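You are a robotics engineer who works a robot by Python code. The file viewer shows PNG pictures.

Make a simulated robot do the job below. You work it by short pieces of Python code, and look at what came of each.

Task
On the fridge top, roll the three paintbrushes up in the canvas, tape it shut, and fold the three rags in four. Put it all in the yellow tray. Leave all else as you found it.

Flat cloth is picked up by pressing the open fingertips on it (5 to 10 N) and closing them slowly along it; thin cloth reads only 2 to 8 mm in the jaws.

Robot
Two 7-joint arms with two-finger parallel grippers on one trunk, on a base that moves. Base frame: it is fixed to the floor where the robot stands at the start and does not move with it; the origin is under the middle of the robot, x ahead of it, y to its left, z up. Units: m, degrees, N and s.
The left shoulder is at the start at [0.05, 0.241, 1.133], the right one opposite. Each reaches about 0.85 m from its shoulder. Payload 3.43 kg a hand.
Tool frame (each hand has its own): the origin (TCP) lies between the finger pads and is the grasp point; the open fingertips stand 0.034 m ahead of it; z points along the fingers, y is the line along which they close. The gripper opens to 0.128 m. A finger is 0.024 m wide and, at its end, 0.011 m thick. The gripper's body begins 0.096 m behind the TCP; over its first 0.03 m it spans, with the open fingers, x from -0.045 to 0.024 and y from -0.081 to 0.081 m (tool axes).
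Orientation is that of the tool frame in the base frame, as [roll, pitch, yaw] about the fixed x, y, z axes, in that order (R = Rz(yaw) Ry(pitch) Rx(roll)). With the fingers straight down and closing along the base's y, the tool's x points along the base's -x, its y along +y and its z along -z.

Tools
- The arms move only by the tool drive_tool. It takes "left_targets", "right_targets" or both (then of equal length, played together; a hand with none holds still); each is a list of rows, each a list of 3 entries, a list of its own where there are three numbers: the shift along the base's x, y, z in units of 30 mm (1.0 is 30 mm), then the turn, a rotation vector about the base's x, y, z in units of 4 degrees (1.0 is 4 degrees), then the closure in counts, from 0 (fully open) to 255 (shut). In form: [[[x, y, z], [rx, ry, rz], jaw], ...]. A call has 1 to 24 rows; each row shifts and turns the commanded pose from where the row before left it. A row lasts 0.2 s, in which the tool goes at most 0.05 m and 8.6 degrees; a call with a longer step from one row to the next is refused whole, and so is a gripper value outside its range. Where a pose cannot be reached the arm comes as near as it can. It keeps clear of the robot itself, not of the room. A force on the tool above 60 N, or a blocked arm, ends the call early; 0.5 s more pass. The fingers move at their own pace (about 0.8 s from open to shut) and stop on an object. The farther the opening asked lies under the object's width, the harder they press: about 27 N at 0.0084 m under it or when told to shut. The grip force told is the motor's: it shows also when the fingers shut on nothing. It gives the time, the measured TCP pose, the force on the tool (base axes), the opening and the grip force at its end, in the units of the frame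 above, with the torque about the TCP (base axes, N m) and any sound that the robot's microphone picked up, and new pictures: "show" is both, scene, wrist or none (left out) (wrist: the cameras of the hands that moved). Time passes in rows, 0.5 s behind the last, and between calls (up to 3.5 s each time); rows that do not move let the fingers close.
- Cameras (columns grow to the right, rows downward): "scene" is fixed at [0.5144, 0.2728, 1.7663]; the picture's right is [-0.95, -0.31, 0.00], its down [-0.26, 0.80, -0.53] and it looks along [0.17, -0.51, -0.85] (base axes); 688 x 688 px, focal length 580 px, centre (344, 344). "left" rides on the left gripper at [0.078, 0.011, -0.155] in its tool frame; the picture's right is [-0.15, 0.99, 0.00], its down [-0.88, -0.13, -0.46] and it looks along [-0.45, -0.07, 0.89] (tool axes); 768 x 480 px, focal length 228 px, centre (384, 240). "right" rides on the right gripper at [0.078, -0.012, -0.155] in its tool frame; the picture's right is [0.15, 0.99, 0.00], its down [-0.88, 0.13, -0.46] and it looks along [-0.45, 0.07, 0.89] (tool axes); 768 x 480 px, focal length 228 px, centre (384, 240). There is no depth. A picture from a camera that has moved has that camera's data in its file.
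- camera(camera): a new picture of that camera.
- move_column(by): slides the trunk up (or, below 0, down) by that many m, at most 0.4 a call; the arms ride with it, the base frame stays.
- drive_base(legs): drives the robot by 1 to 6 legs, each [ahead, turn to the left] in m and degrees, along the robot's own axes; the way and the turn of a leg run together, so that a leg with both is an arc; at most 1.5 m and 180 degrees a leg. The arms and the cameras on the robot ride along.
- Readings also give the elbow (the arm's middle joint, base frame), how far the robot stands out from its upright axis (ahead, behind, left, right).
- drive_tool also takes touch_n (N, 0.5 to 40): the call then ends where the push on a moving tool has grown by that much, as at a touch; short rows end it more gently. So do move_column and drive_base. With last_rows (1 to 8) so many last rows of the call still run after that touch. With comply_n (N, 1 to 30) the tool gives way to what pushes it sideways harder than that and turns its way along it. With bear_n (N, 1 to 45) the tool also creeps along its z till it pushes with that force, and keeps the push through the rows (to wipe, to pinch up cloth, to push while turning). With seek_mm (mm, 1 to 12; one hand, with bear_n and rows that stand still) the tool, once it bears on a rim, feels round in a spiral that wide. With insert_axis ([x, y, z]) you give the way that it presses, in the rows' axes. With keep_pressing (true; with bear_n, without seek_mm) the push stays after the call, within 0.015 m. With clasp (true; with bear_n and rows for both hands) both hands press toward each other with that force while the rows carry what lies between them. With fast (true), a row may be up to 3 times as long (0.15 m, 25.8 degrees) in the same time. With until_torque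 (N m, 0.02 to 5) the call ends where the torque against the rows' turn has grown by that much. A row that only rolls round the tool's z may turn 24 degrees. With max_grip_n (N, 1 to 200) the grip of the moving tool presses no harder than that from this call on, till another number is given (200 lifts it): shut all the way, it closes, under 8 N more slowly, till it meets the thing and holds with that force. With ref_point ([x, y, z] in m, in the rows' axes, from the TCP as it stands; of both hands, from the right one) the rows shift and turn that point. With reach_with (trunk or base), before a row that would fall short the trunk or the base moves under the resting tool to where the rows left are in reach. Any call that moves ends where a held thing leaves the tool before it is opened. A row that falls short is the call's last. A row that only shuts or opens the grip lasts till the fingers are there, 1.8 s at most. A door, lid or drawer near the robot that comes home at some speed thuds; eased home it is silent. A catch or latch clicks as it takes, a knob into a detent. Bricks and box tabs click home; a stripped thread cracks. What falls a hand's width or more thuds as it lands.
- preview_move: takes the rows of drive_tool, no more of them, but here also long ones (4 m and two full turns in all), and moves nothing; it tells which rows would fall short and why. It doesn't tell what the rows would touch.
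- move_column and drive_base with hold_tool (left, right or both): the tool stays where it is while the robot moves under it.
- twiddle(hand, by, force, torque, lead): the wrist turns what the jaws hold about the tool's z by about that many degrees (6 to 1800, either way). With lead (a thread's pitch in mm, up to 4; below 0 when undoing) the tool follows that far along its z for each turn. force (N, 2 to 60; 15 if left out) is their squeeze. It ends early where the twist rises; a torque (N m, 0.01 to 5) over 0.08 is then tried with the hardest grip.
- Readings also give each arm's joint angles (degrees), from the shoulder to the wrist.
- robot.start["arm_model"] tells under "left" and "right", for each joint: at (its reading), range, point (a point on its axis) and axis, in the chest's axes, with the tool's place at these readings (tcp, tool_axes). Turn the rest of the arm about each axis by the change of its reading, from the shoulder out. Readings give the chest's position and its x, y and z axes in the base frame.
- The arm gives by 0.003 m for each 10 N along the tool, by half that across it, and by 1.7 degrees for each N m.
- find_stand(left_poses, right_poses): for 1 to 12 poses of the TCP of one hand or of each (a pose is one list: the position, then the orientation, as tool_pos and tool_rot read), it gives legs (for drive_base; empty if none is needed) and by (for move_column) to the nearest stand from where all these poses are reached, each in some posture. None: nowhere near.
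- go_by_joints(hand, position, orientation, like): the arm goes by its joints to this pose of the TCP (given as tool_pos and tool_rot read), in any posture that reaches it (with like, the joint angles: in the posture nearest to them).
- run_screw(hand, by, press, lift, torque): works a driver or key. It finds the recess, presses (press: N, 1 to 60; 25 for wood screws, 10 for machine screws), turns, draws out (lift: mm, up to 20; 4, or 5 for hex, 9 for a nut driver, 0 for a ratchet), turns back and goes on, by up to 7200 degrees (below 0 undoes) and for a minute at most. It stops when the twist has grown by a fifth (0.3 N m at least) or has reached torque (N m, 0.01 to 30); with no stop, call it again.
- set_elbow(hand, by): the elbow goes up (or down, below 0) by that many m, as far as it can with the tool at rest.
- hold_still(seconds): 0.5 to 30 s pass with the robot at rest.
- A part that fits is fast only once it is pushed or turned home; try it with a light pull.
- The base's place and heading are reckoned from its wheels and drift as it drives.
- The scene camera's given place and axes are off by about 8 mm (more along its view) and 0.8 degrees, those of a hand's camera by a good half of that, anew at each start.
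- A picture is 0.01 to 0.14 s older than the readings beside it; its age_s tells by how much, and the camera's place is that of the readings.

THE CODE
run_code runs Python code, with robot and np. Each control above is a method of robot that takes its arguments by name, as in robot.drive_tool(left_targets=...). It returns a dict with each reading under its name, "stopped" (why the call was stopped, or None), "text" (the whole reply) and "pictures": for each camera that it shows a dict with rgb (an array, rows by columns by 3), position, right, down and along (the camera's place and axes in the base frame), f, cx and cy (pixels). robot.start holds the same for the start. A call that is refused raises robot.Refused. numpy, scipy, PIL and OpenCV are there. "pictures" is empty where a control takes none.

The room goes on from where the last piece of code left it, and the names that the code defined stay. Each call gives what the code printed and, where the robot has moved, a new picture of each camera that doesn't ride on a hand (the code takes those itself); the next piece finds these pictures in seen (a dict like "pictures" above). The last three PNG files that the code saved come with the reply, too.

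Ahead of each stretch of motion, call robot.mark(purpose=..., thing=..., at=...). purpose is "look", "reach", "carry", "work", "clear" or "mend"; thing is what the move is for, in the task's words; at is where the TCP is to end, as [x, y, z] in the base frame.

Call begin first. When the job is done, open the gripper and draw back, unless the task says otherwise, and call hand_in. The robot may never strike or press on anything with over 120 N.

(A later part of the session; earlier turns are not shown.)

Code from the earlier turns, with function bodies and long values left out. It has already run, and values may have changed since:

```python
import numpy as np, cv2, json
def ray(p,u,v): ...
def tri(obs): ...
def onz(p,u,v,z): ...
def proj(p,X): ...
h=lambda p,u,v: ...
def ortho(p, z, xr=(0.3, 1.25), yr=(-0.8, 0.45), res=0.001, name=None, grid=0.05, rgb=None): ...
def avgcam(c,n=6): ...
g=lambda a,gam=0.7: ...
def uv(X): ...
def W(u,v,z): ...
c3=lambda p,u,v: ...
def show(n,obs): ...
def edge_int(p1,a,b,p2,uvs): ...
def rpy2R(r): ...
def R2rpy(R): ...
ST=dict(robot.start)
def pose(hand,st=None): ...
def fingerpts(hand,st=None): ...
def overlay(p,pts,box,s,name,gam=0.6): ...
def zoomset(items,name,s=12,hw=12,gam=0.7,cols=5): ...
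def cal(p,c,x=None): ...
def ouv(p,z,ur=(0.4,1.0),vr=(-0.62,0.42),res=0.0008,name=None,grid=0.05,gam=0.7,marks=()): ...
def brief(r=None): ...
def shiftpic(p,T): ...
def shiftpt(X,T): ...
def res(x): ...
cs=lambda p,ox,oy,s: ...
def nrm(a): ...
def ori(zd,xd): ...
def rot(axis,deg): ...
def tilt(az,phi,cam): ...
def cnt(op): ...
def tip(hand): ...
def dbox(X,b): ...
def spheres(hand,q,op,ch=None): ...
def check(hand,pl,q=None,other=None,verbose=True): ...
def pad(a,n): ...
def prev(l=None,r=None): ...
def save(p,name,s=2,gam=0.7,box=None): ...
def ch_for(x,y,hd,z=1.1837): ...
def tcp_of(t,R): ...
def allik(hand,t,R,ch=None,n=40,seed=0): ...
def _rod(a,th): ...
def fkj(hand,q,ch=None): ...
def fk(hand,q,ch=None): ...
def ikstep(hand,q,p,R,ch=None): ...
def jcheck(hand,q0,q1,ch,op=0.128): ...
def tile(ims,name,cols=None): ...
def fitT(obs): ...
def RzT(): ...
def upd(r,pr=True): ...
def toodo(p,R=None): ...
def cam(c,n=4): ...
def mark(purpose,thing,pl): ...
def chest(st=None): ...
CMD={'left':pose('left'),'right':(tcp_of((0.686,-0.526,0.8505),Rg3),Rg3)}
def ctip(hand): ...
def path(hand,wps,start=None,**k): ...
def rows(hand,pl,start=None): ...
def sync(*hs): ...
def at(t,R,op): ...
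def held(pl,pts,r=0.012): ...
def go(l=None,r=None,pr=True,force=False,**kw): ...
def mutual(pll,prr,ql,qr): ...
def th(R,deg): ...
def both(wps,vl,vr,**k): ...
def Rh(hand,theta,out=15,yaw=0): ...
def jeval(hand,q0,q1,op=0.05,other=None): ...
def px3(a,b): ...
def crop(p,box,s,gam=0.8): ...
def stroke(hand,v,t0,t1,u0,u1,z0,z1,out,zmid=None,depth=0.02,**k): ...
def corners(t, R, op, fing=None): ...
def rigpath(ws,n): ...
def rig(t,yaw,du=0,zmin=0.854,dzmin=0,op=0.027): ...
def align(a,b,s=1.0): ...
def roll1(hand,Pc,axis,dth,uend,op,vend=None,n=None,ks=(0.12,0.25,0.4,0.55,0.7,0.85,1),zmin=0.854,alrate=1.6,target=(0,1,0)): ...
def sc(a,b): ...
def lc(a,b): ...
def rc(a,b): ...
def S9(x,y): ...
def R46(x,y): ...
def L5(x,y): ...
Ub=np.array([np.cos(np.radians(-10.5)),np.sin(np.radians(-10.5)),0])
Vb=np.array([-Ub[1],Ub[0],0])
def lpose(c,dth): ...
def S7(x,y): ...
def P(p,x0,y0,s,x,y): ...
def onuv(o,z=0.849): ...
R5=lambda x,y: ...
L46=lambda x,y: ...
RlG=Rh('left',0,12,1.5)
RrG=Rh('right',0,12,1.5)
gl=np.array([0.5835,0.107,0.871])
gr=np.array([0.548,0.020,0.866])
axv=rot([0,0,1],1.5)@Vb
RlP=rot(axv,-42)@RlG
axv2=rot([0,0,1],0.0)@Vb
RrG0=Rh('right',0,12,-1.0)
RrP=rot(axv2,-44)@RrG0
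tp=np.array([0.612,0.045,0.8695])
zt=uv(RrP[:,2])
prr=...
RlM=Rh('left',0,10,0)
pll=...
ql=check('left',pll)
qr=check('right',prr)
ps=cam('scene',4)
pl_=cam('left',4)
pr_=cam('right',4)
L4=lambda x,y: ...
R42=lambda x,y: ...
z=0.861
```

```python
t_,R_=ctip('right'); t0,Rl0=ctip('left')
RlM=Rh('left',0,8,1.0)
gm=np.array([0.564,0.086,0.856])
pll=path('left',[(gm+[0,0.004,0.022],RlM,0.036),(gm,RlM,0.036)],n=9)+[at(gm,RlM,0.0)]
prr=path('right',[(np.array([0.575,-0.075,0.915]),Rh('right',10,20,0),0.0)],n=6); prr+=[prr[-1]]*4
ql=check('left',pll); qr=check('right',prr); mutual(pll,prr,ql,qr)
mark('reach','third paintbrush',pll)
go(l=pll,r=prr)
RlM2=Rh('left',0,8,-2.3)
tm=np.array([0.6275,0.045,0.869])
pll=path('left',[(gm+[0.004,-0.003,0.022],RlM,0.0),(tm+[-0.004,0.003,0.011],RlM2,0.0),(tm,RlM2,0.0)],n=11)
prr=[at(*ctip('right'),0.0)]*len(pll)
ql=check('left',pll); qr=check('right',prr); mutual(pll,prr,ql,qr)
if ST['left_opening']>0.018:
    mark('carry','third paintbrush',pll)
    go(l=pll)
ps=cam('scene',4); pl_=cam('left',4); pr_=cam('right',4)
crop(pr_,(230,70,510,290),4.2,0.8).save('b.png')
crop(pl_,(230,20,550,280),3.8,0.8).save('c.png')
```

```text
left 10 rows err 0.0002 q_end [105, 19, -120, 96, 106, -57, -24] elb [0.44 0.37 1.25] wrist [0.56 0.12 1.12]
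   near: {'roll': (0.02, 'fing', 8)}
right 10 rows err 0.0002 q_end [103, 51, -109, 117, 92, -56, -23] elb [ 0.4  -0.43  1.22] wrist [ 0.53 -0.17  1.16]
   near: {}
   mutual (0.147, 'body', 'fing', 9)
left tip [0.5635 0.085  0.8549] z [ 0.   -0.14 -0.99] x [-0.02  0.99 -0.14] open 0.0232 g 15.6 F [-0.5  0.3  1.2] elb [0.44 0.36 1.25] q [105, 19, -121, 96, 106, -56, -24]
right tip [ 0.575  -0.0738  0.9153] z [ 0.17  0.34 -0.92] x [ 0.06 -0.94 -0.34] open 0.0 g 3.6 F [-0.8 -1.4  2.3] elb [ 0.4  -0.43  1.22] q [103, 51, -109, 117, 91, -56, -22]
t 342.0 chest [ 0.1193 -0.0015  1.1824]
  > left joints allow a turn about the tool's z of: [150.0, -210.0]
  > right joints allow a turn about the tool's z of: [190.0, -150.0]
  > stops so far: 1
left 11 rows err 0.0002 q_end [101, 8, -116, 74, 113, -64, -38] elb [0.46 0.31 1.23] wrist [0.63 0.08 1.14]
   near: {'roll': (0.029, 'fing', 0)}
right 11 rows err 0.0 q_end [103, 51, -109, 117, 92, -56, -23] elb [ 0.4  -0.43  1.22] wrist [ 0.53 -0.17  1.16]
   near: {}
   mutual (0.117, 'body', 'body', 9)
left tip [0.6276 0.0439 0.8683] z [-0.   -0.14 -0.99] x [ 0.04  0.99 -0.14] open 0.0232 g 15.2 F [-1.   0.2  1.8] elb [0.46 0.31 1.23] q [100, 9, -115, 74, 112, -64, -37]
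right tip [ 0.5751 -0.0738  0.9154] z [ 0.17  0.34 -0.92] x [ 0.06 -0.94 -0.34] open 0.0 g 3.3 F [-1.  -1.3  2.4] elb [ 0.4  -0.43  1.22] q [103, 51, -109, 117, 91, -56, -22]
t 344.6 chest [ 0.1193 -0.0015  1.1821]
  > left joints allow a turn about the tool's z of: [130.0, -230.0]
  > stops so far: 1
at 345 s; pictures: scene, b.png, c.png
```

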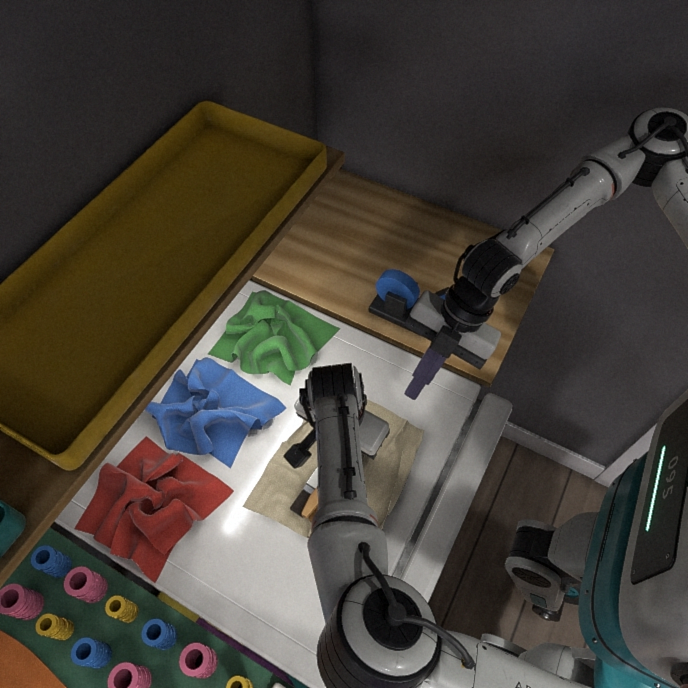

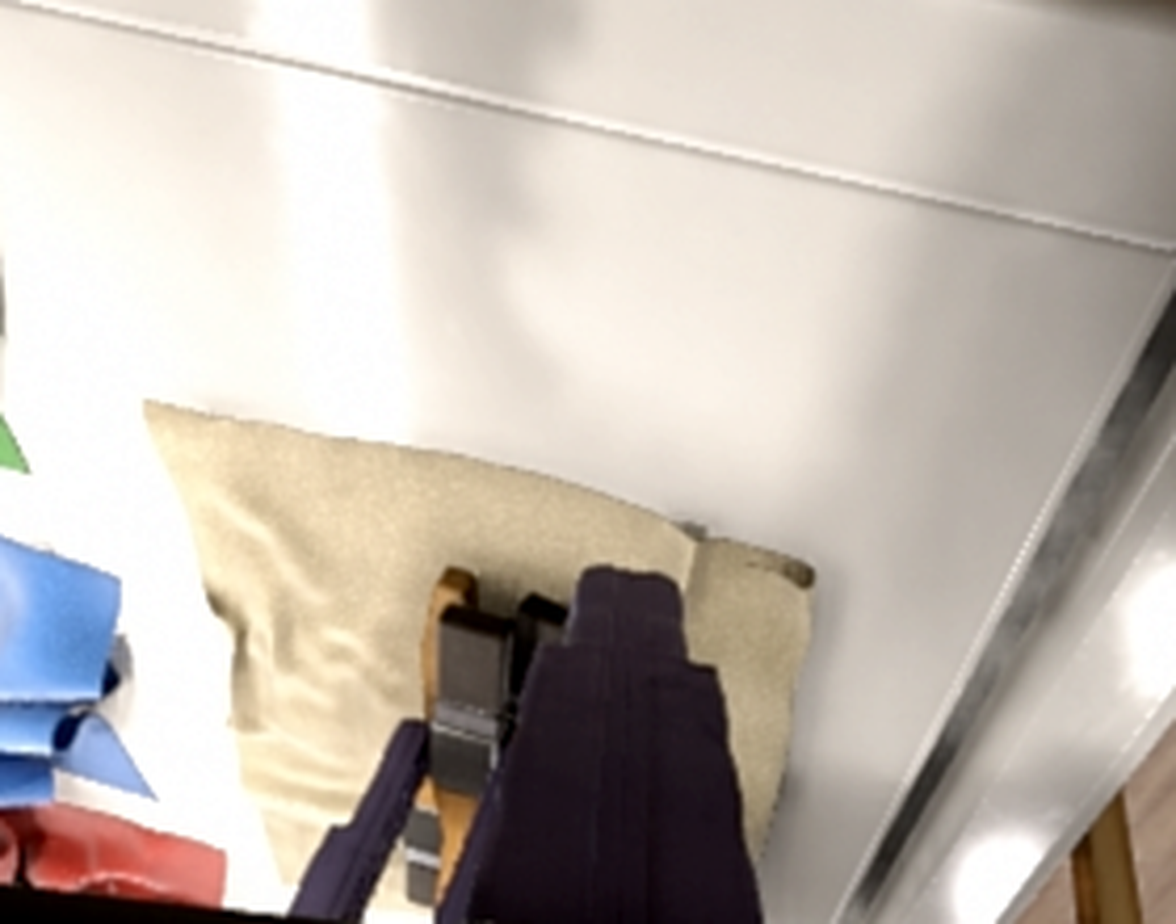

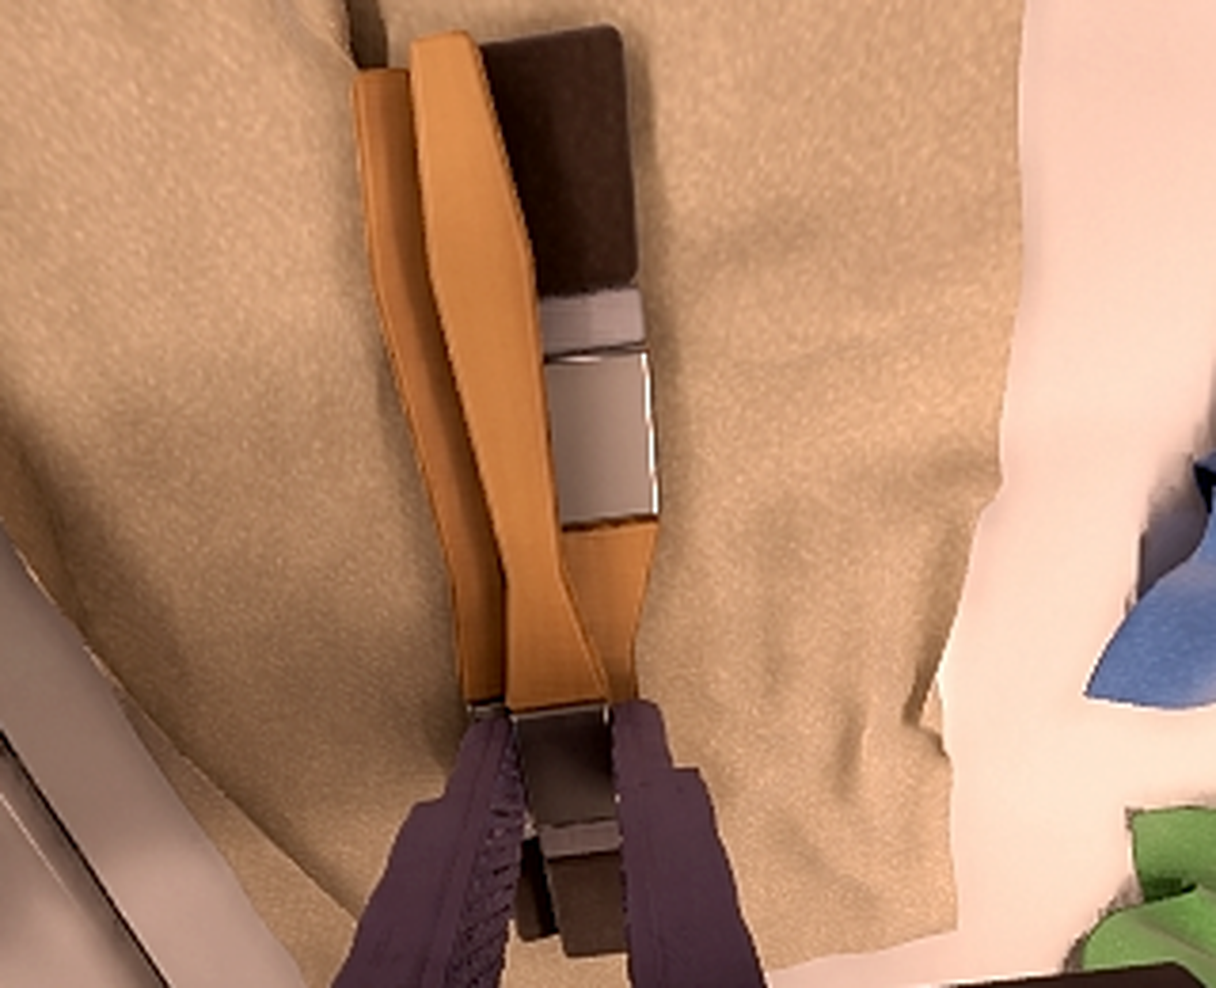

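```python
print({k:(type(v),[np.shape(a) for a in v]) for k,v in CMD.items()})
def Rq(theta,side=0,yaw=0):
    """closing along v, camera toward robot; side>0 leans the wrist to the right"""
    return rot([0,0,1],yaw)@rot(Vb,-theta)@rot(Ub,side)@ori([0,0,-1],[-1,0,0])
print(Rq(15).round(2), th(ori([0,0,-1],[-1,0,0]),15).round(2))
t_,R_=ctip('right'); t0,Rl0=ctip('left')
fl=np.array([0.7325,0.1825,0.856]); fr=np.array([0.7375,-0.028,0.856])
pll=[at(t0,Rl0,0.032)]+path('left',[(t0+[0,0.003,0.022],Rl0,0.032),(np.array([0.68,0.13,0.905]),Rq(8,-4,-40),0.030),(fl+[-0.004,0,0.02],Rq(15),0.030),(fl,Rq(15),0.030)],n=21,start=(t0,Rl0,0.032))
prr=path('right',[(np.array([0.66,-0.075,0.91]),Rq(13,10,40),0.02),(fr+[-0.004,-0.003,0.02],Rq(15),0.030),(fr,Rq(15),0.030)],n=18)
prr=[at(t_,R_,0.0)]*4+prr
ql=check('left',pll); qr=check('right',prr); mutual(pll,prr,ql,qr)
print(np.round(ql[::3],0)); print(np.round(qr[::3],0))
```

```text
{'left': (<class 'tuple'>, [(3,), (3, 3)]), 'right': (<class 'tuple'>, [(3,), (3, 3)])}
[[-0.95  0.19  0.24]
 [ 0.17  0.98 -0.09]
 [-0.25 -0.05 -0.97]] [[-0.95  0.18  0.25]
 [ 0.18  0.98 -0.05]
 [-0.26  0.   -0.97]]
left 22 rows err 0.0002 q_end [104, 17, -129, 71, 107, -51, 45] elb [0.44 0.36 1.24] wrist [0.66 0.2  1.12]
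   near: {'rags': (0.032, 'fing', 21), 'roll': (0.033, 'fing', 0)}
right 22 rows err 0.0002 q_end [97, 10, -116, 67, 92, -65, 61] elb [ 0.49 -0.24  1.21] wrist [ 0.67 -0.02  1.12]
   near: {'rags': (0.028, 'fing', 21)}
   mutual (0.065, 'body', 'body', 21)
[[ 100.    9. -115.   74.  112.  -64.  -37.]
 [ 104.   11. -115.   76.  114.  -66.  -31.]
 [ 105.   14. -116.   75.  116.  -66.  -19.]
 [ 105.   16. -117.   72.  117.  -66.   -9.]
 [ 105.   17. -119.   70.  118.  -65.    3.]
 [ 107.   19. -123.   73.  114.  -60.   19.]
 [ 107.   19. -126.   74.  110.  -54.   36.]
 [ 104.   17. -129.   71.  107.  -51.   45.]]
[[ 103.   51. -109.  117.   92.  -56.  -23.]
 [ 103.   51. -109.  117.   92.  -56.  -23.]
 [ 103.   47. -109.  111.   94.  -58.  -13.]
 [ 102.   43. -108.  103.   98.  -60.   -0.]
 [ 101.   38. -108.   92.  102.  -62.   11.]
 [ 103.   30. -111.   87.   97.  -62.   33.]
 [ 101.   18. -114.   76.   94.  -65.   53.]
 [  97.   10. -116.   67.   92.  -65.   61.]]
at 345 s; pictures: none, as the robot has not moved
```

```python
def Rq(theta,side=0,yaw=0):
    return rot([0,0,1],yaw)@rot([0,1,0],-theta)@rot([1,0,0],side)@ori([0,0,-1],[-1,0,0])
assert np.allclose(Rq(15),th(ori([0,0,-1],[-1,0,0]),15),atol=1e-6)
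print('side+10 z',uv(Rq(0,10)[:,2]))
def syncp(hand,d=0.0035):
    sync(hand); p,R=CMD[hand]; CMD[hand]=(p+R[:,2]*d,R)
pll=[at(t0,Rl0,0.032)]+path('left',[(t0+[0,0.003,0.022],Rl0,0.032),(np.array([0.68,0.13,0.905]),Rq(8,-4,-40),0.030),(fl+[-0.004,0,0.02],Rq(15),0.030),(fl,Rq(15),0.030)],n=19,start=(t0,Rl0,0.032))
prr=path('right',[(np.array([0.66,-0.075,0.91]),Rq(13,10,40),0.02),(fr+[-0.004,-0.003,0.02],Rq(15),0.030),(fr,Rq(15),0.030)],n=17)
prr=[at(t_,R_,0.0)]*3+prr
ql=check('left',pll); qr=check('right',prr); mutual(pll,prr,ql,qr)
mark('reach','canvas',pll)
go(l=pll,r=prr,max_grip_n=200)
ps=cam('scene',4); pl_=cam('left',4); pr_=cam('right',4)
crop(pr_,(230,40,630,290),3,0.8).save('b.png')
crop(pl_,(130,40,530,290),3,0.8).save('c.png')
```

```text
side+10 z [-0.      0.1736 -0.9848]
left 20 rows err 0.0002 q_end [104, 15, -129, 71, 105, -52, 48] elb [0.45 0.35 1.25] wrist [0.66 0.18 1.12]
   near: {'rags': (0.033, 'fing', 19), 'roll': (0.033, 'fing', 0)}
right 20 rows err 0.0 q_end [98, 12, -117, 69, 93, -62, 61] elb [ 0.49 -0.25  1.21] wrist [ 0.67 -0.03  1.12]
   near: {'rags': (0.029, 'fing', 19)}
   mutual (0.065, 'body', 'body', 19)
left tip [0.7327 0.1811 0.8553] z [ 0.26 -0.   -0.97] x [-0.97  0.01 -0.26] open 0.0323 g 0.1 F [-1.4 -0.1  0.6] elb [0.45 0.35 1.23] q [102, 17, -125, 71, 100, -55, 48]
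right tip [ 0.7375 -0.0273  0.8567] z [ 0.26 -0.   -0.97] x [-0.97  0.01 -0.26] open 0.0293 g 0.0 F [-2.3 -1.2  2.1] elb [ 0.49 -0.25  1.22] q [98, 12, -117, 69, 94, -62, 61]
t 349.5 chest [ 0.1192 -0.0016  1.1828]
  > left joints allow a turn about the tool's z of: [220.0, -130.0]
  > right joints allow a turn about the tool's z of: [110.0, -230.0]
  > stops so far: 1
at 350 s; pictures: scene, b.png, c.png
```

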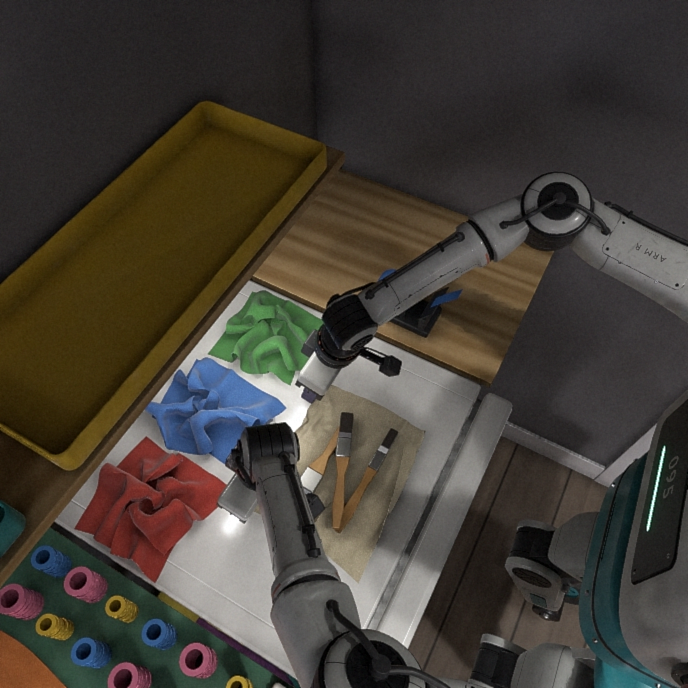

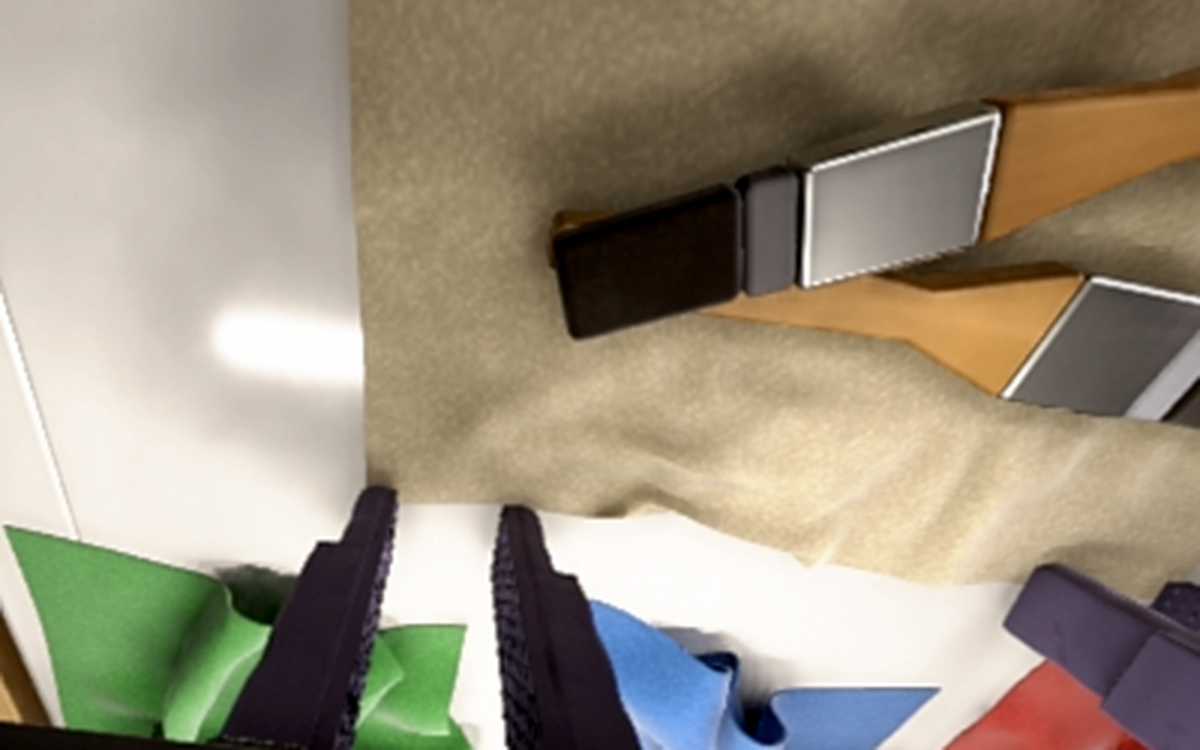

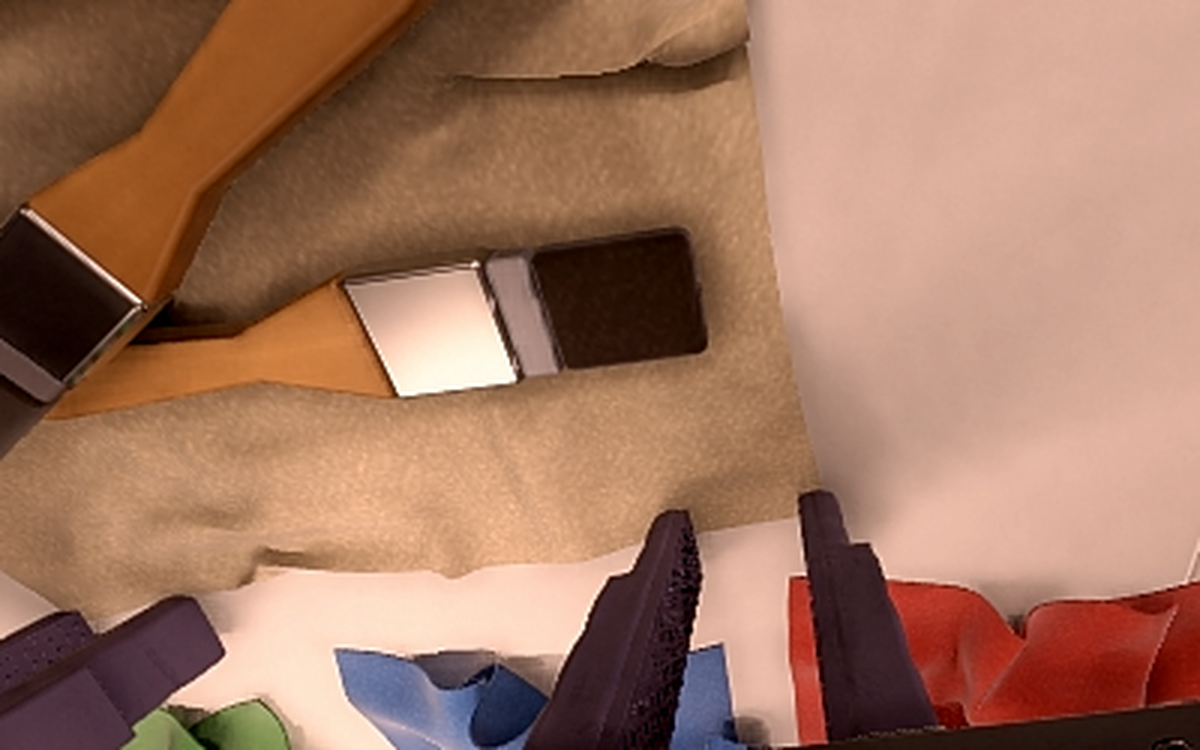

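```python
ouv(ps,0.860,(0.46,0.78),(-0.10,0.26),0.0004,'a.png',0.02,0.8)
save(pl_,'b.png',1.5,0.8); save(pr_,'c.png',1.5,0.8)
for i,(p,R,op) in enumerate([(x[0],x[1],x[2]) for x in pll[:8]]):
    print(i,np.round(uv(p+R[:,2]*0.034),4),np.round(uv(R[:,1]),3),op)
```

```text
0 [0.6275 0.045  0.869 ] [ 0.999 -0.04  -0.   ] 0.032
1 [0.6275 0.0464 0.8825] [ 0.999 -0.04  -0.   ] 0.032
2 [0.6277 0.0502 0.8925] [ 1.     0.    -0.003] 0.03191045758688642
3 [0.6298 0.0572 0.896 ] [ 0.995  0.103 -0.01 ] 0.031683164531433945
4 [0.634  0.0657 0.8987] [ 0.979  0.204 -0.018] 0.03145587147598148
5 [0.6398 0.0753 0.9009] [ 0.953  0.303 -0.026] 0.031228578420529007
6 [0.6467 0.0857 0.9025] [ 0.916  0.399 -0.034] 0.03100128536507654
7 [0.6543 0.0964 0.9036] [ 0.87   0.49  -0.043] 0.03077399230962407
at 350 s; pictures: a.png, b.png, c.png
```

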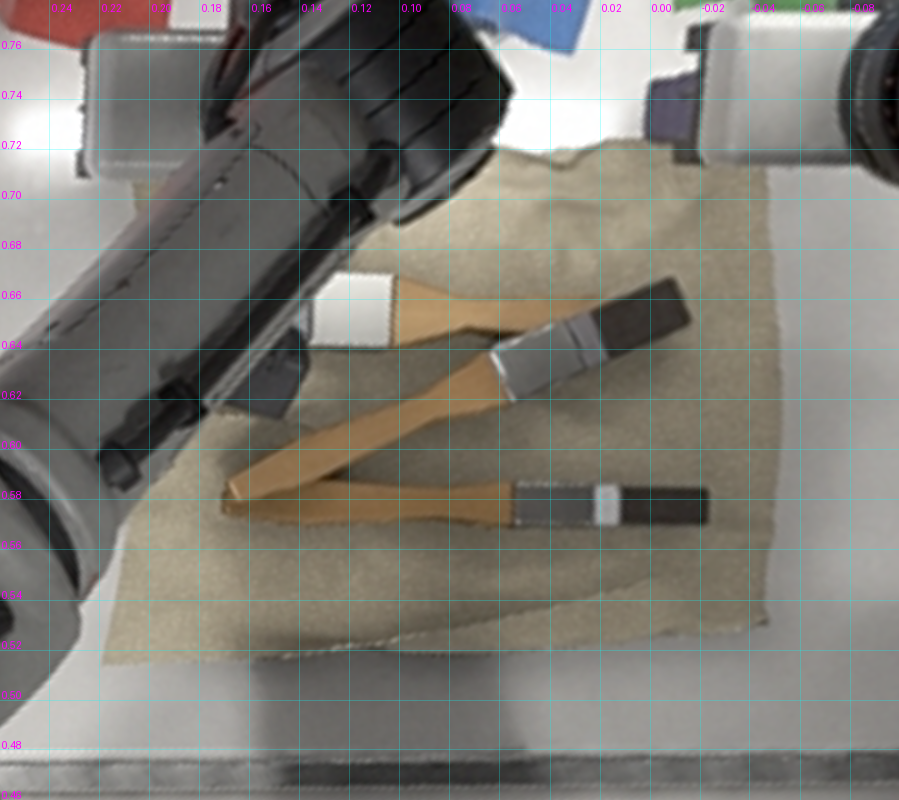

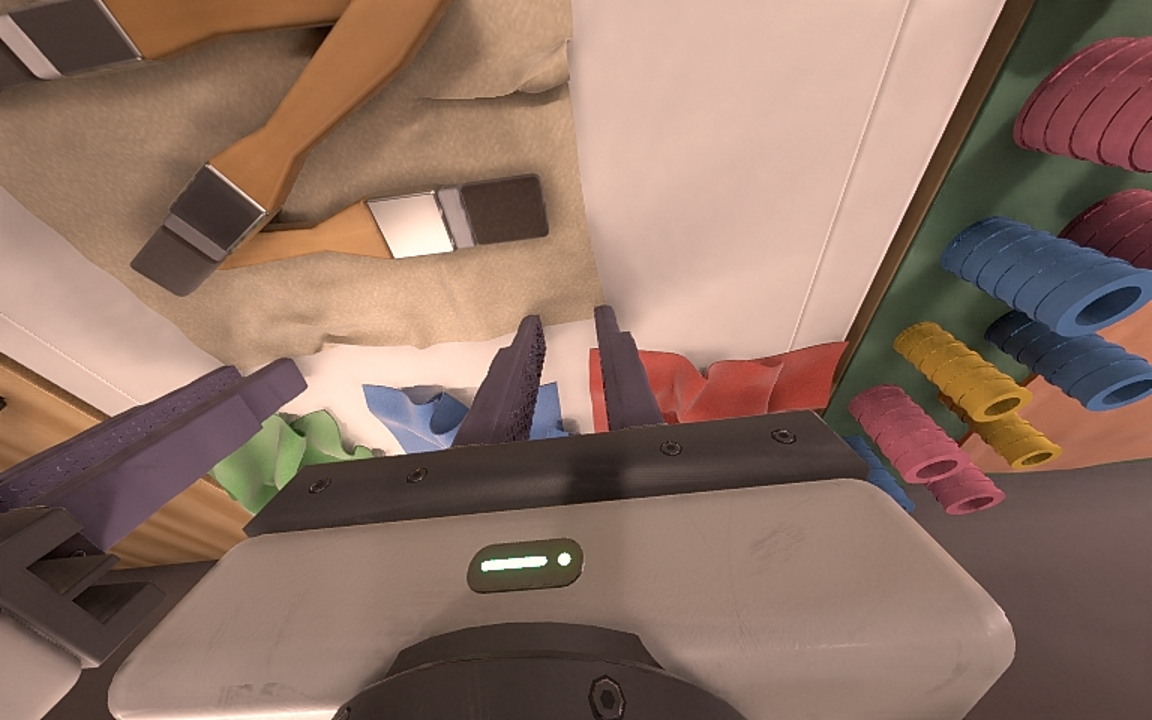

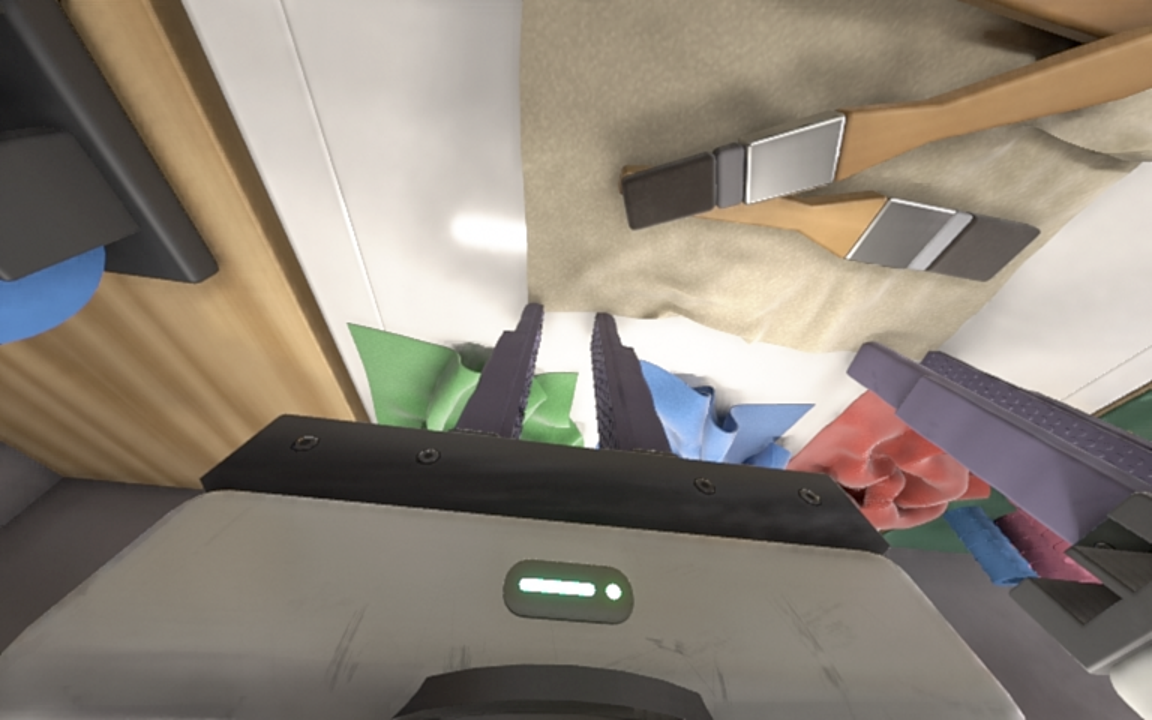

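```python
L15=lambda x,y:P(pl_,0,0,1.5,x,y); R15=lambda x,y:P(pr_,0,0,1.5,x,y)
show('mid fer near L',[L15(210,163),R15(843,115)])
show('mid fer far L',[L15(266,210),R15(838,178)])
show('mid fer far R',[L15(232,255),R15(747,203)])
show('mid fer near R',[L15(170,212),R15(747,150)])
show('wide fer near R',[L15(365,200),R15(888,200)])
show('wide fer far R',[L15(393,258),R15(848,258)])
show('wide fer near L',[L15(437,192),R15(958,211)])
show('wide fer far L',[L15(455,250),R15(912,269)])
print('wide bristle end',onuv(L15(542,178),0.860),onuv(L15(549,233),0.860),'handle end',onuv(R15(626,172),0.861))
print('narrow fer',onuv(L15(108,8),0.862),onuv(L15(141,57),0.862),onuv(L15(62,75),0.862))
```

```text
mid fer near L [ 0.6199 -0.0572  0.8675] uv [0.6199 0.0567 0.8675] [0.0003, 0.0003]
mid fer far L [ 0.64   -0.051   0.8695] uv [0.6386 0.0665 0.8695] [0.0001, 0.0001]
mid fer far R [ 0.6491 -0.0829  0.8689] uv [0.6533 0.0368 0.8689] [0.0006, 0.0006]
mid fer near R [ 0.6283 -0.0884  0.8697] uv [0.6339 0.0276 0.8697] [0.0009, 0.0009]
wide fer near R [ 0.6525 -0.0177  0.8566] uv [0.6448 0.1015 0.8566] [0.0008, 0.0008]
wide fer far R [ 0.6789 -0.0232  0.8582] uv [0.6718 0.1009 0.8582] [0.0004, 0.0004]
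wide fer near L [0.6594 0.0148 0.8567] uv [0.6457 0.1347 0.8567] [0.0002, 0.0002]
wide fer far L [0.6851 0.0087 0.8596] uv [0.672  0.1334 0.8596] [0.0002, 0.0002]
wide bristle end [0.6468 0.1825 0.86  ] [0.6708 0.1807 0.86  ] handle end [ 0.6503 -0.0139  0.861 ]
narrow fer [0.5767 0.0572 0.862 ] [0.5883 0.056  0.862 ] [0.5885 0.0252 0.862 ]
at 350 s; pictures: none, as the robot has not moved
```

```python
t_,R_=ctip('right'); t0,Rl0=ctip('left')
RlS=Rh('left',0,8,0); RrS=Rh('right',0,8,0)
sl=np.array([0.6225,0.145,0.8578]); sr=np.array([0.622,0.015,0.8578])
pll=path('left',[(t0+[-0.003,0,0.025],Rl0,0.032),(np.array([0.68,0.175,0.905]),Rq(8,-6,-45),0.08),(sl+[0,0.004,0.035],RlS,0.118),(sl,RlS,0.118)],n=21)
prr=path('right',[(t_+[-0.003,0,0.025],R_,0.03),(np.array([0.68,-0.025,0.905]),Rq(8,6,45),0.08),(sr+[0,-0.004,0.035],RrS,0.118),(sr,RrS,0.118)],n=21)
ql=check('left',pll); qr=check('right',prr); mutual(pll,prr,ql,qr)
for pl in (pll,prr): print([np.round(uv(x[0]+x[1][:,2]*0.034),3).tolist() for x in pl[-6:]], [round(x[2],3) for x in pl[-6:]])
```

```text
left 21 rows err 0.0002 q_end [99, 25, -115, 84, 107, -64, -40] elb [0.43 0.39 1.22] wrist [0.62 0.18 1.13]
   near: {'rags': (0.041, 'fing', 0), 'roll': (0.03, 'fing', 20)}
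right 21 rows err 0.0002 q_end [95, 18, -108, 82, 101, -67, -25] elb [ 0.49 -0.28  1.2 ] wrist [ 0.62 -0.02  1.13]
   near: {'rags': (0.038, 'fing', 0), 'roll': (0.029, 'fing', 20)}
   mutual (0.065, 'body', 'body', 0)
[[0.634, 0.159, 0.901], [0.628, 0.156, 0.898], [0.624, 0.152, 0.896], [0.622, 0.149, 0.892], [0.622, 0.146, 0.87], [0.622, 0.145, 0.858]] [0.105, 0.109, 0.114, 0.118, 0.118, 0.118]
[[0.634, -0.003, 0.901], [0.627, 0.002, 0.898], [0.623, 0.008, 0.896], [0.622, 0.012, 0.892], [0.622, 0.014, 0.87], [0.622, 0.015, 0.858]] [0.105, 0.109, 0.114, 0.118, 0.118, 0.118]
at 350 s; pictures: none, as the robot has not moved
```

```python
def chain(hand,segs,start=None):
    out=[]; st=start
    for s in segs:
        if isinstance(s,int):
            out+=[out[-1]]*s; continue
        wps,n=s[0],s[1]; kw=s[2] if len(s)>2 else {}
        out+=path(hand,wps,n=n,start=st,**kw); st=wps[-1]
    return out
pll=chain('left',[([(t0+[-0.003,0,0.025],Rl0,0.04),(np.array([0.68,0.175,0.905]),Rq(8,-6,-45),0.118),(sl+[0.003,0.004,0.032],RlS,0.118)],16),([(sl,RlS,0.118)],5)])
prr=chain('right',[([(t_+[-0.003,0,0.025],R_,0.04),(np.array([0.68,-0.025,0.905]),Rq(8,6,45),0.118),(sr+[0.003,-0.004,0.032],RrS,0.118)],16),([(sr,RrS,0.118)],5)])
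ql=check('left',pll); qr=check('right',prr); mutual(pll,prr,ql,qr)
mark('mend','paintbrushes',pll)
go(l=pll,r=prr)
ps=cam('scene',4); pl_=cam('left',4); pr_=cam('right',4)
crop(pr_,(200,60,560,310),3.3,0.8).save('b.png')
crop(pl_,(200,60,560,310),3.3,0.8).save('c.png')
```

```text
left 21 rows err 0.0002 q_end [99, 25, -115, 84, 107, -64, -40] elb [0.43 0.39 1.22] wrist [0.62 0.18 1.13]
   near: {'rags': (0.044, 'fing', 0), 'roll': (0.03, 'fing', 20)}
right 21 rows err 0.0002 q_end [95, 18, -108, 82, 101, -67, -25] elb [ 0.49 -0.28  1.2 ] wrist [ 0.62 -0.02  1.13]
   near: {'rags': (0.04, 'fing', 0), 'roll': (0.029, 'fing', 20)}
   mutual (0.065, 'body', 'body', 0)
left tip [0.6211 0.1442 0.8726] z [-0.03 -0.14 -0.99] x [ 0.    0.99 -0.14] open 0.1179 g 0.1 F [ 1.8  3.2 28.5] elb [0.43 0.39 1.22] q [98, 25, -111, 82, 107, -69, -42]
right tip [0.6259 0.0167 0.8707] z [ 0.05  0.14 -0.99] x [-0.   -0.99 -0.14] open 0.1185 g 0.5 F [-0.5 -3.5 21.4] elb [ 0.48 -0.28  1.21] q [96, 19, -107, 85, 98, -67, -23]
t 354.2 chest [ 0.1159 -0.0012  1.1829]
  > left joints allow a turn about the tool's z of: [130.0, -230.0]
  > right joints allow a turn about the tool's z of: [200.0, -140.0]
  > stops so far: 1
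at 354 s; pictures: scene, b.png, c.png
```

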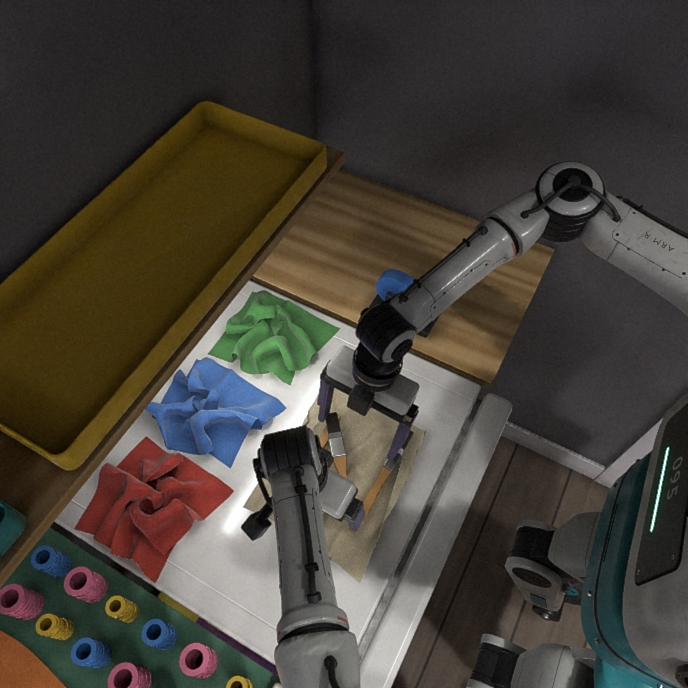

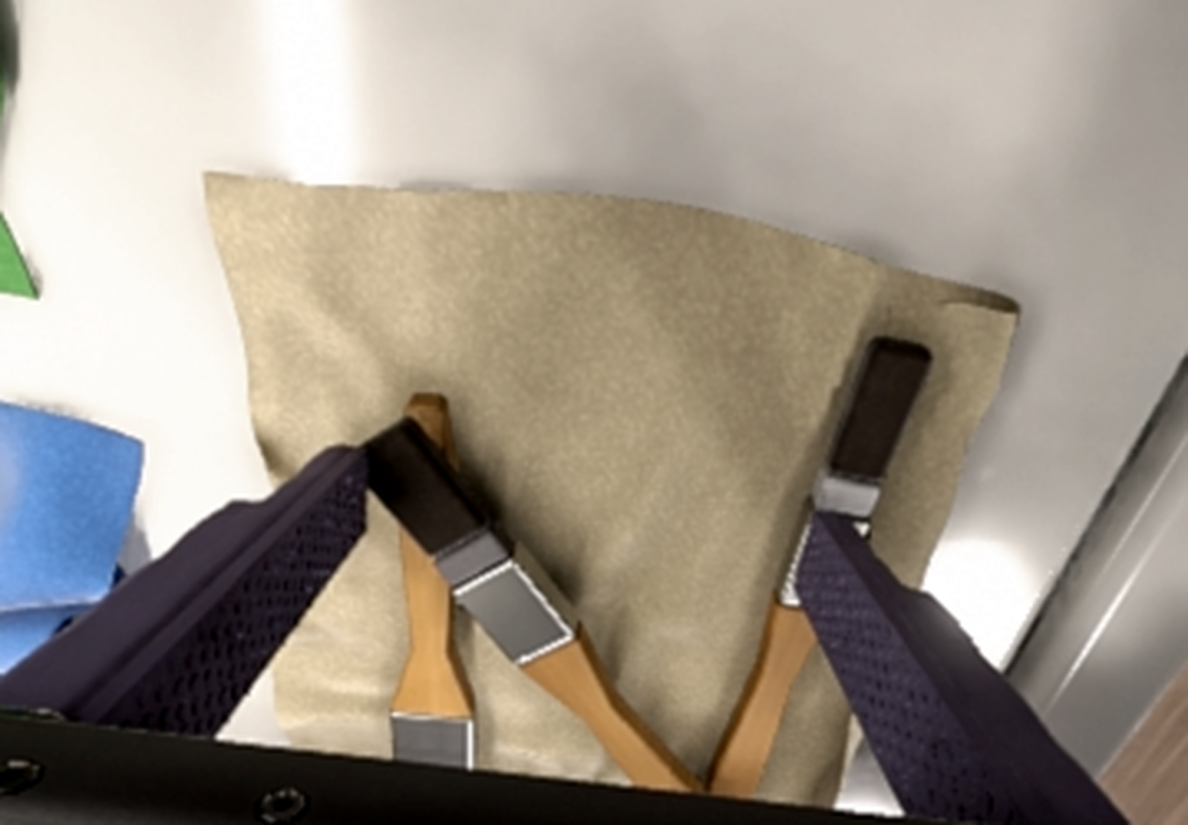

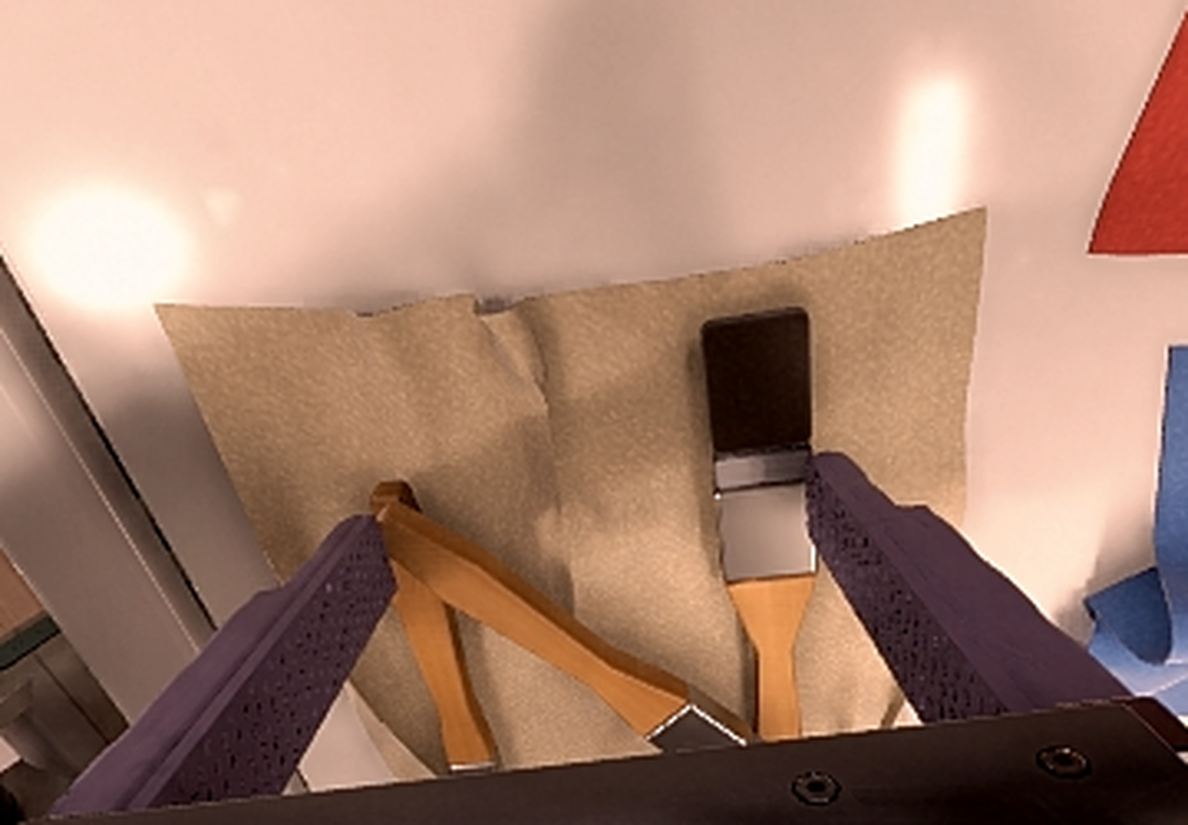

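```python
pl_A,pr_A,ps_A=pl_,pr_,ps
pll=path('left',[(sl+[0,0,0.026],RlS,0.118)],n=3); prr=path('right',[(sr+[0,0,0.026],RrS,0.118)],n=3)
mark('mend','paintbrushes',pll)
go(l=pll,r=prr)
ps=cam('scene',4); pl_=cam('left',4); pr_=cam('right',4)
ouv(pr_A,0.862,(0.52,0.72),(-0.06,0.14),0.0003,'a.png',0.02,0.8)
ouv(pr_,0.862,(0.52,0.72),(-0.06,0.14),0.0003,'b.png',0.02,0.8)
ouv(pl_,0.862,(0.52,0.72),(0.04,0.24),0.0003,'c.png',0.02,0.8)
```

```text
left tip [0.6223 0.144  0.8835] z [ 0.   -0.14 -0.99] x [ 0.    0.99 -0.14] open 0.1182 g 0.0 F [-0.1  0.1 -0.4] elb [0.43 0.4  1.23] q [100, 26, -111, 85, 106, -69, -39]
right tip [0.6224 0.0162 0.885 ] z [ 0.    0.14 -0.99] x [-0.01 -0.99 -0.14] open 0.1183 g 0.0 F [-0.2 -0.7  1.4] elb [ 0.48 -0.28  1.22] q [98, 19, -106, 83, 102, -70, -25]
t 355.3 chest [ 0.1193 -0.0015  1.1824]
  > left joints allow a turn about the tool's z of: [130.0, -230.0]
  > right joints allow a turn about the tool's z of: [220.0, -140.0]
  > stops so far: 1
at 355 s; pictures: scene, a.png, b.png, c.png
```

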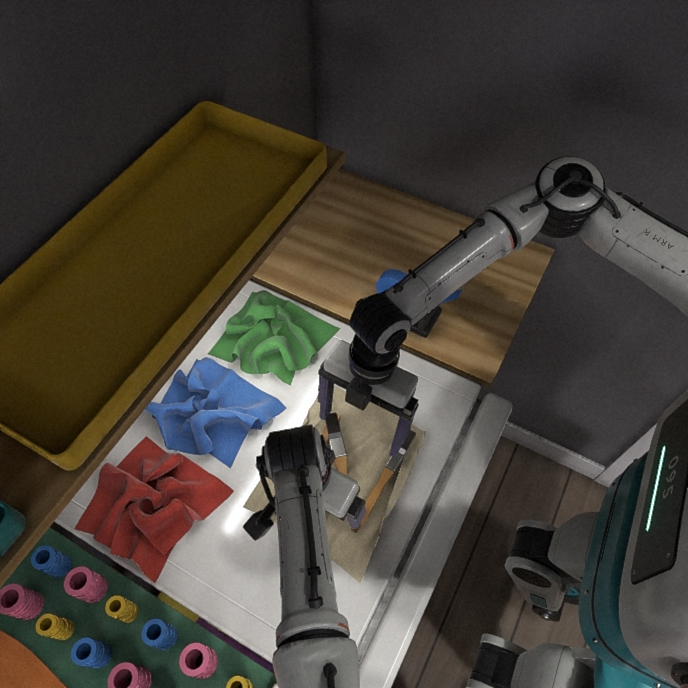

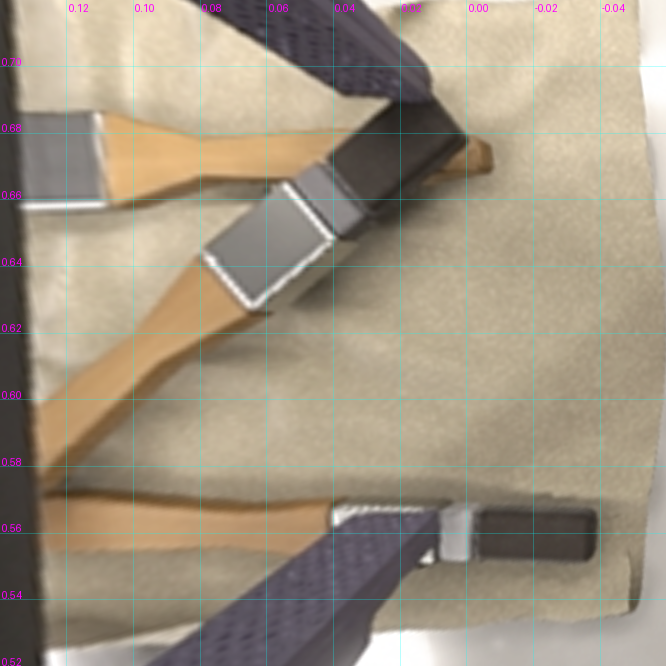

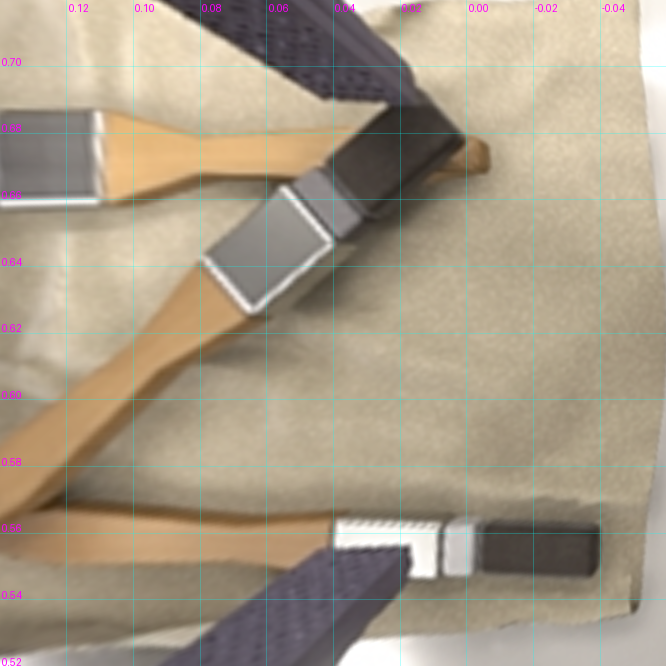

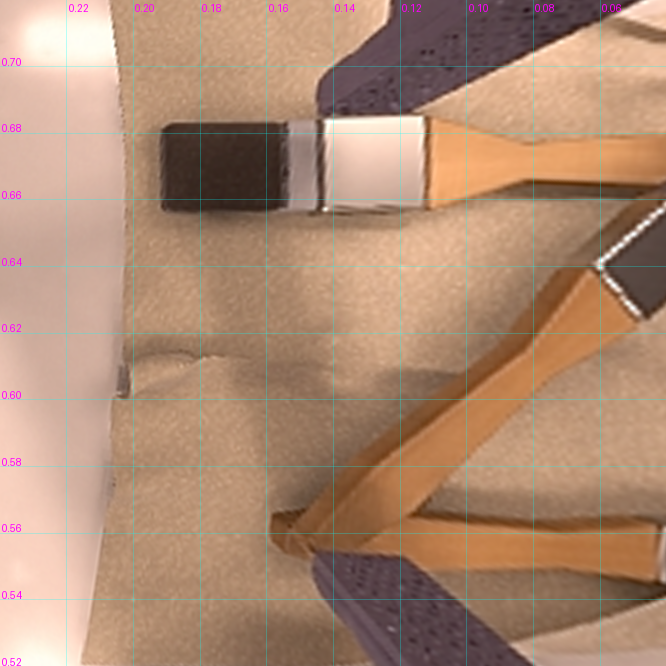

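```python
t_,R_=ctip('right'); t0,Rl0=ctip('left')
RrM=Rh('right',0,7,42)
gm=np.array([0.644,0.051,0.8662])
prr=chain('right',[([(gm+[0,-0.002,0.024],RrM,0.042)],7),([(gm,RrM,0.040)],4)])+[at(gm,RrM,0.0)]
pll=chain('left',[([(np.array([0.66,0.205,0.90]),Rh('left',0,14,0),0.045)],6),6])
ql=check('left',pll); qr=check('right',prr); mutual(pll,prr,ql,qr)
mark('mend','third paintbrush',prr)
go(l=pll,r=prr,max_grip_n=18)
ps=cam('scene',2); pl_=cam('left',4); pr_=cam('right',4)
ouv(pr_,0.862,(0.52,0.72),(-0.06,0.14),0.0003,'b.png',0.02,0.8)
ouv(pl_,0.862,(0.52,0.72),(0.0,0.24),0.0003,'c.png',0.02,0.8)
```

```text
left 12 rows err 0.0001 q_end [98, 33, -107, 75, 112, -71, -56] elb [0.41 0.43 1.21] wrist [0.66 0.27 1.16]
   near: {}
right 12 rows err 0.0001 q_end [92, 6, -103, 62, 105, -77, -76] elb [ 0.49 -0.21  1.19] wrist [0.67 0.03 1.13]
   near: {'roll': (0.031, 'fing', 11)}
   mutual (0.079, 'body', 'body', 0)
left tip [0.6599 0.2043 0.8997] z [-0.   -0.24 -0.97] x [ 0.01  0.97 -0.24] open 0.0451 g 0.1 F [-0.8 -0.7  0.2] elb [0.41 0.43 1.21] q [98, 33, -108, 76, 112, -71, -56]
right tip [0.6437 0.052  0.8661] z [-0.08  0.09 -0.99] x [ 0.66 -0.74 -0.13] open 0.0232 g 15.1 F [ 0.3 -0.5  1.3] elb [ 0.49 -0.21  1.18] q [91, 6, -102, 61, 104, -78, -75]
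t 359.3 chest [ 0.1193 -0.0015  1.1807]
  > left joints allow a turn about the tool's z of: [110.0, -240.0]
  > right joints allow a turn about the tool's z of: [260.0, -90.0]
  > stops so far: 1
at 359 s; pictures: scene, b.png, c.png
```

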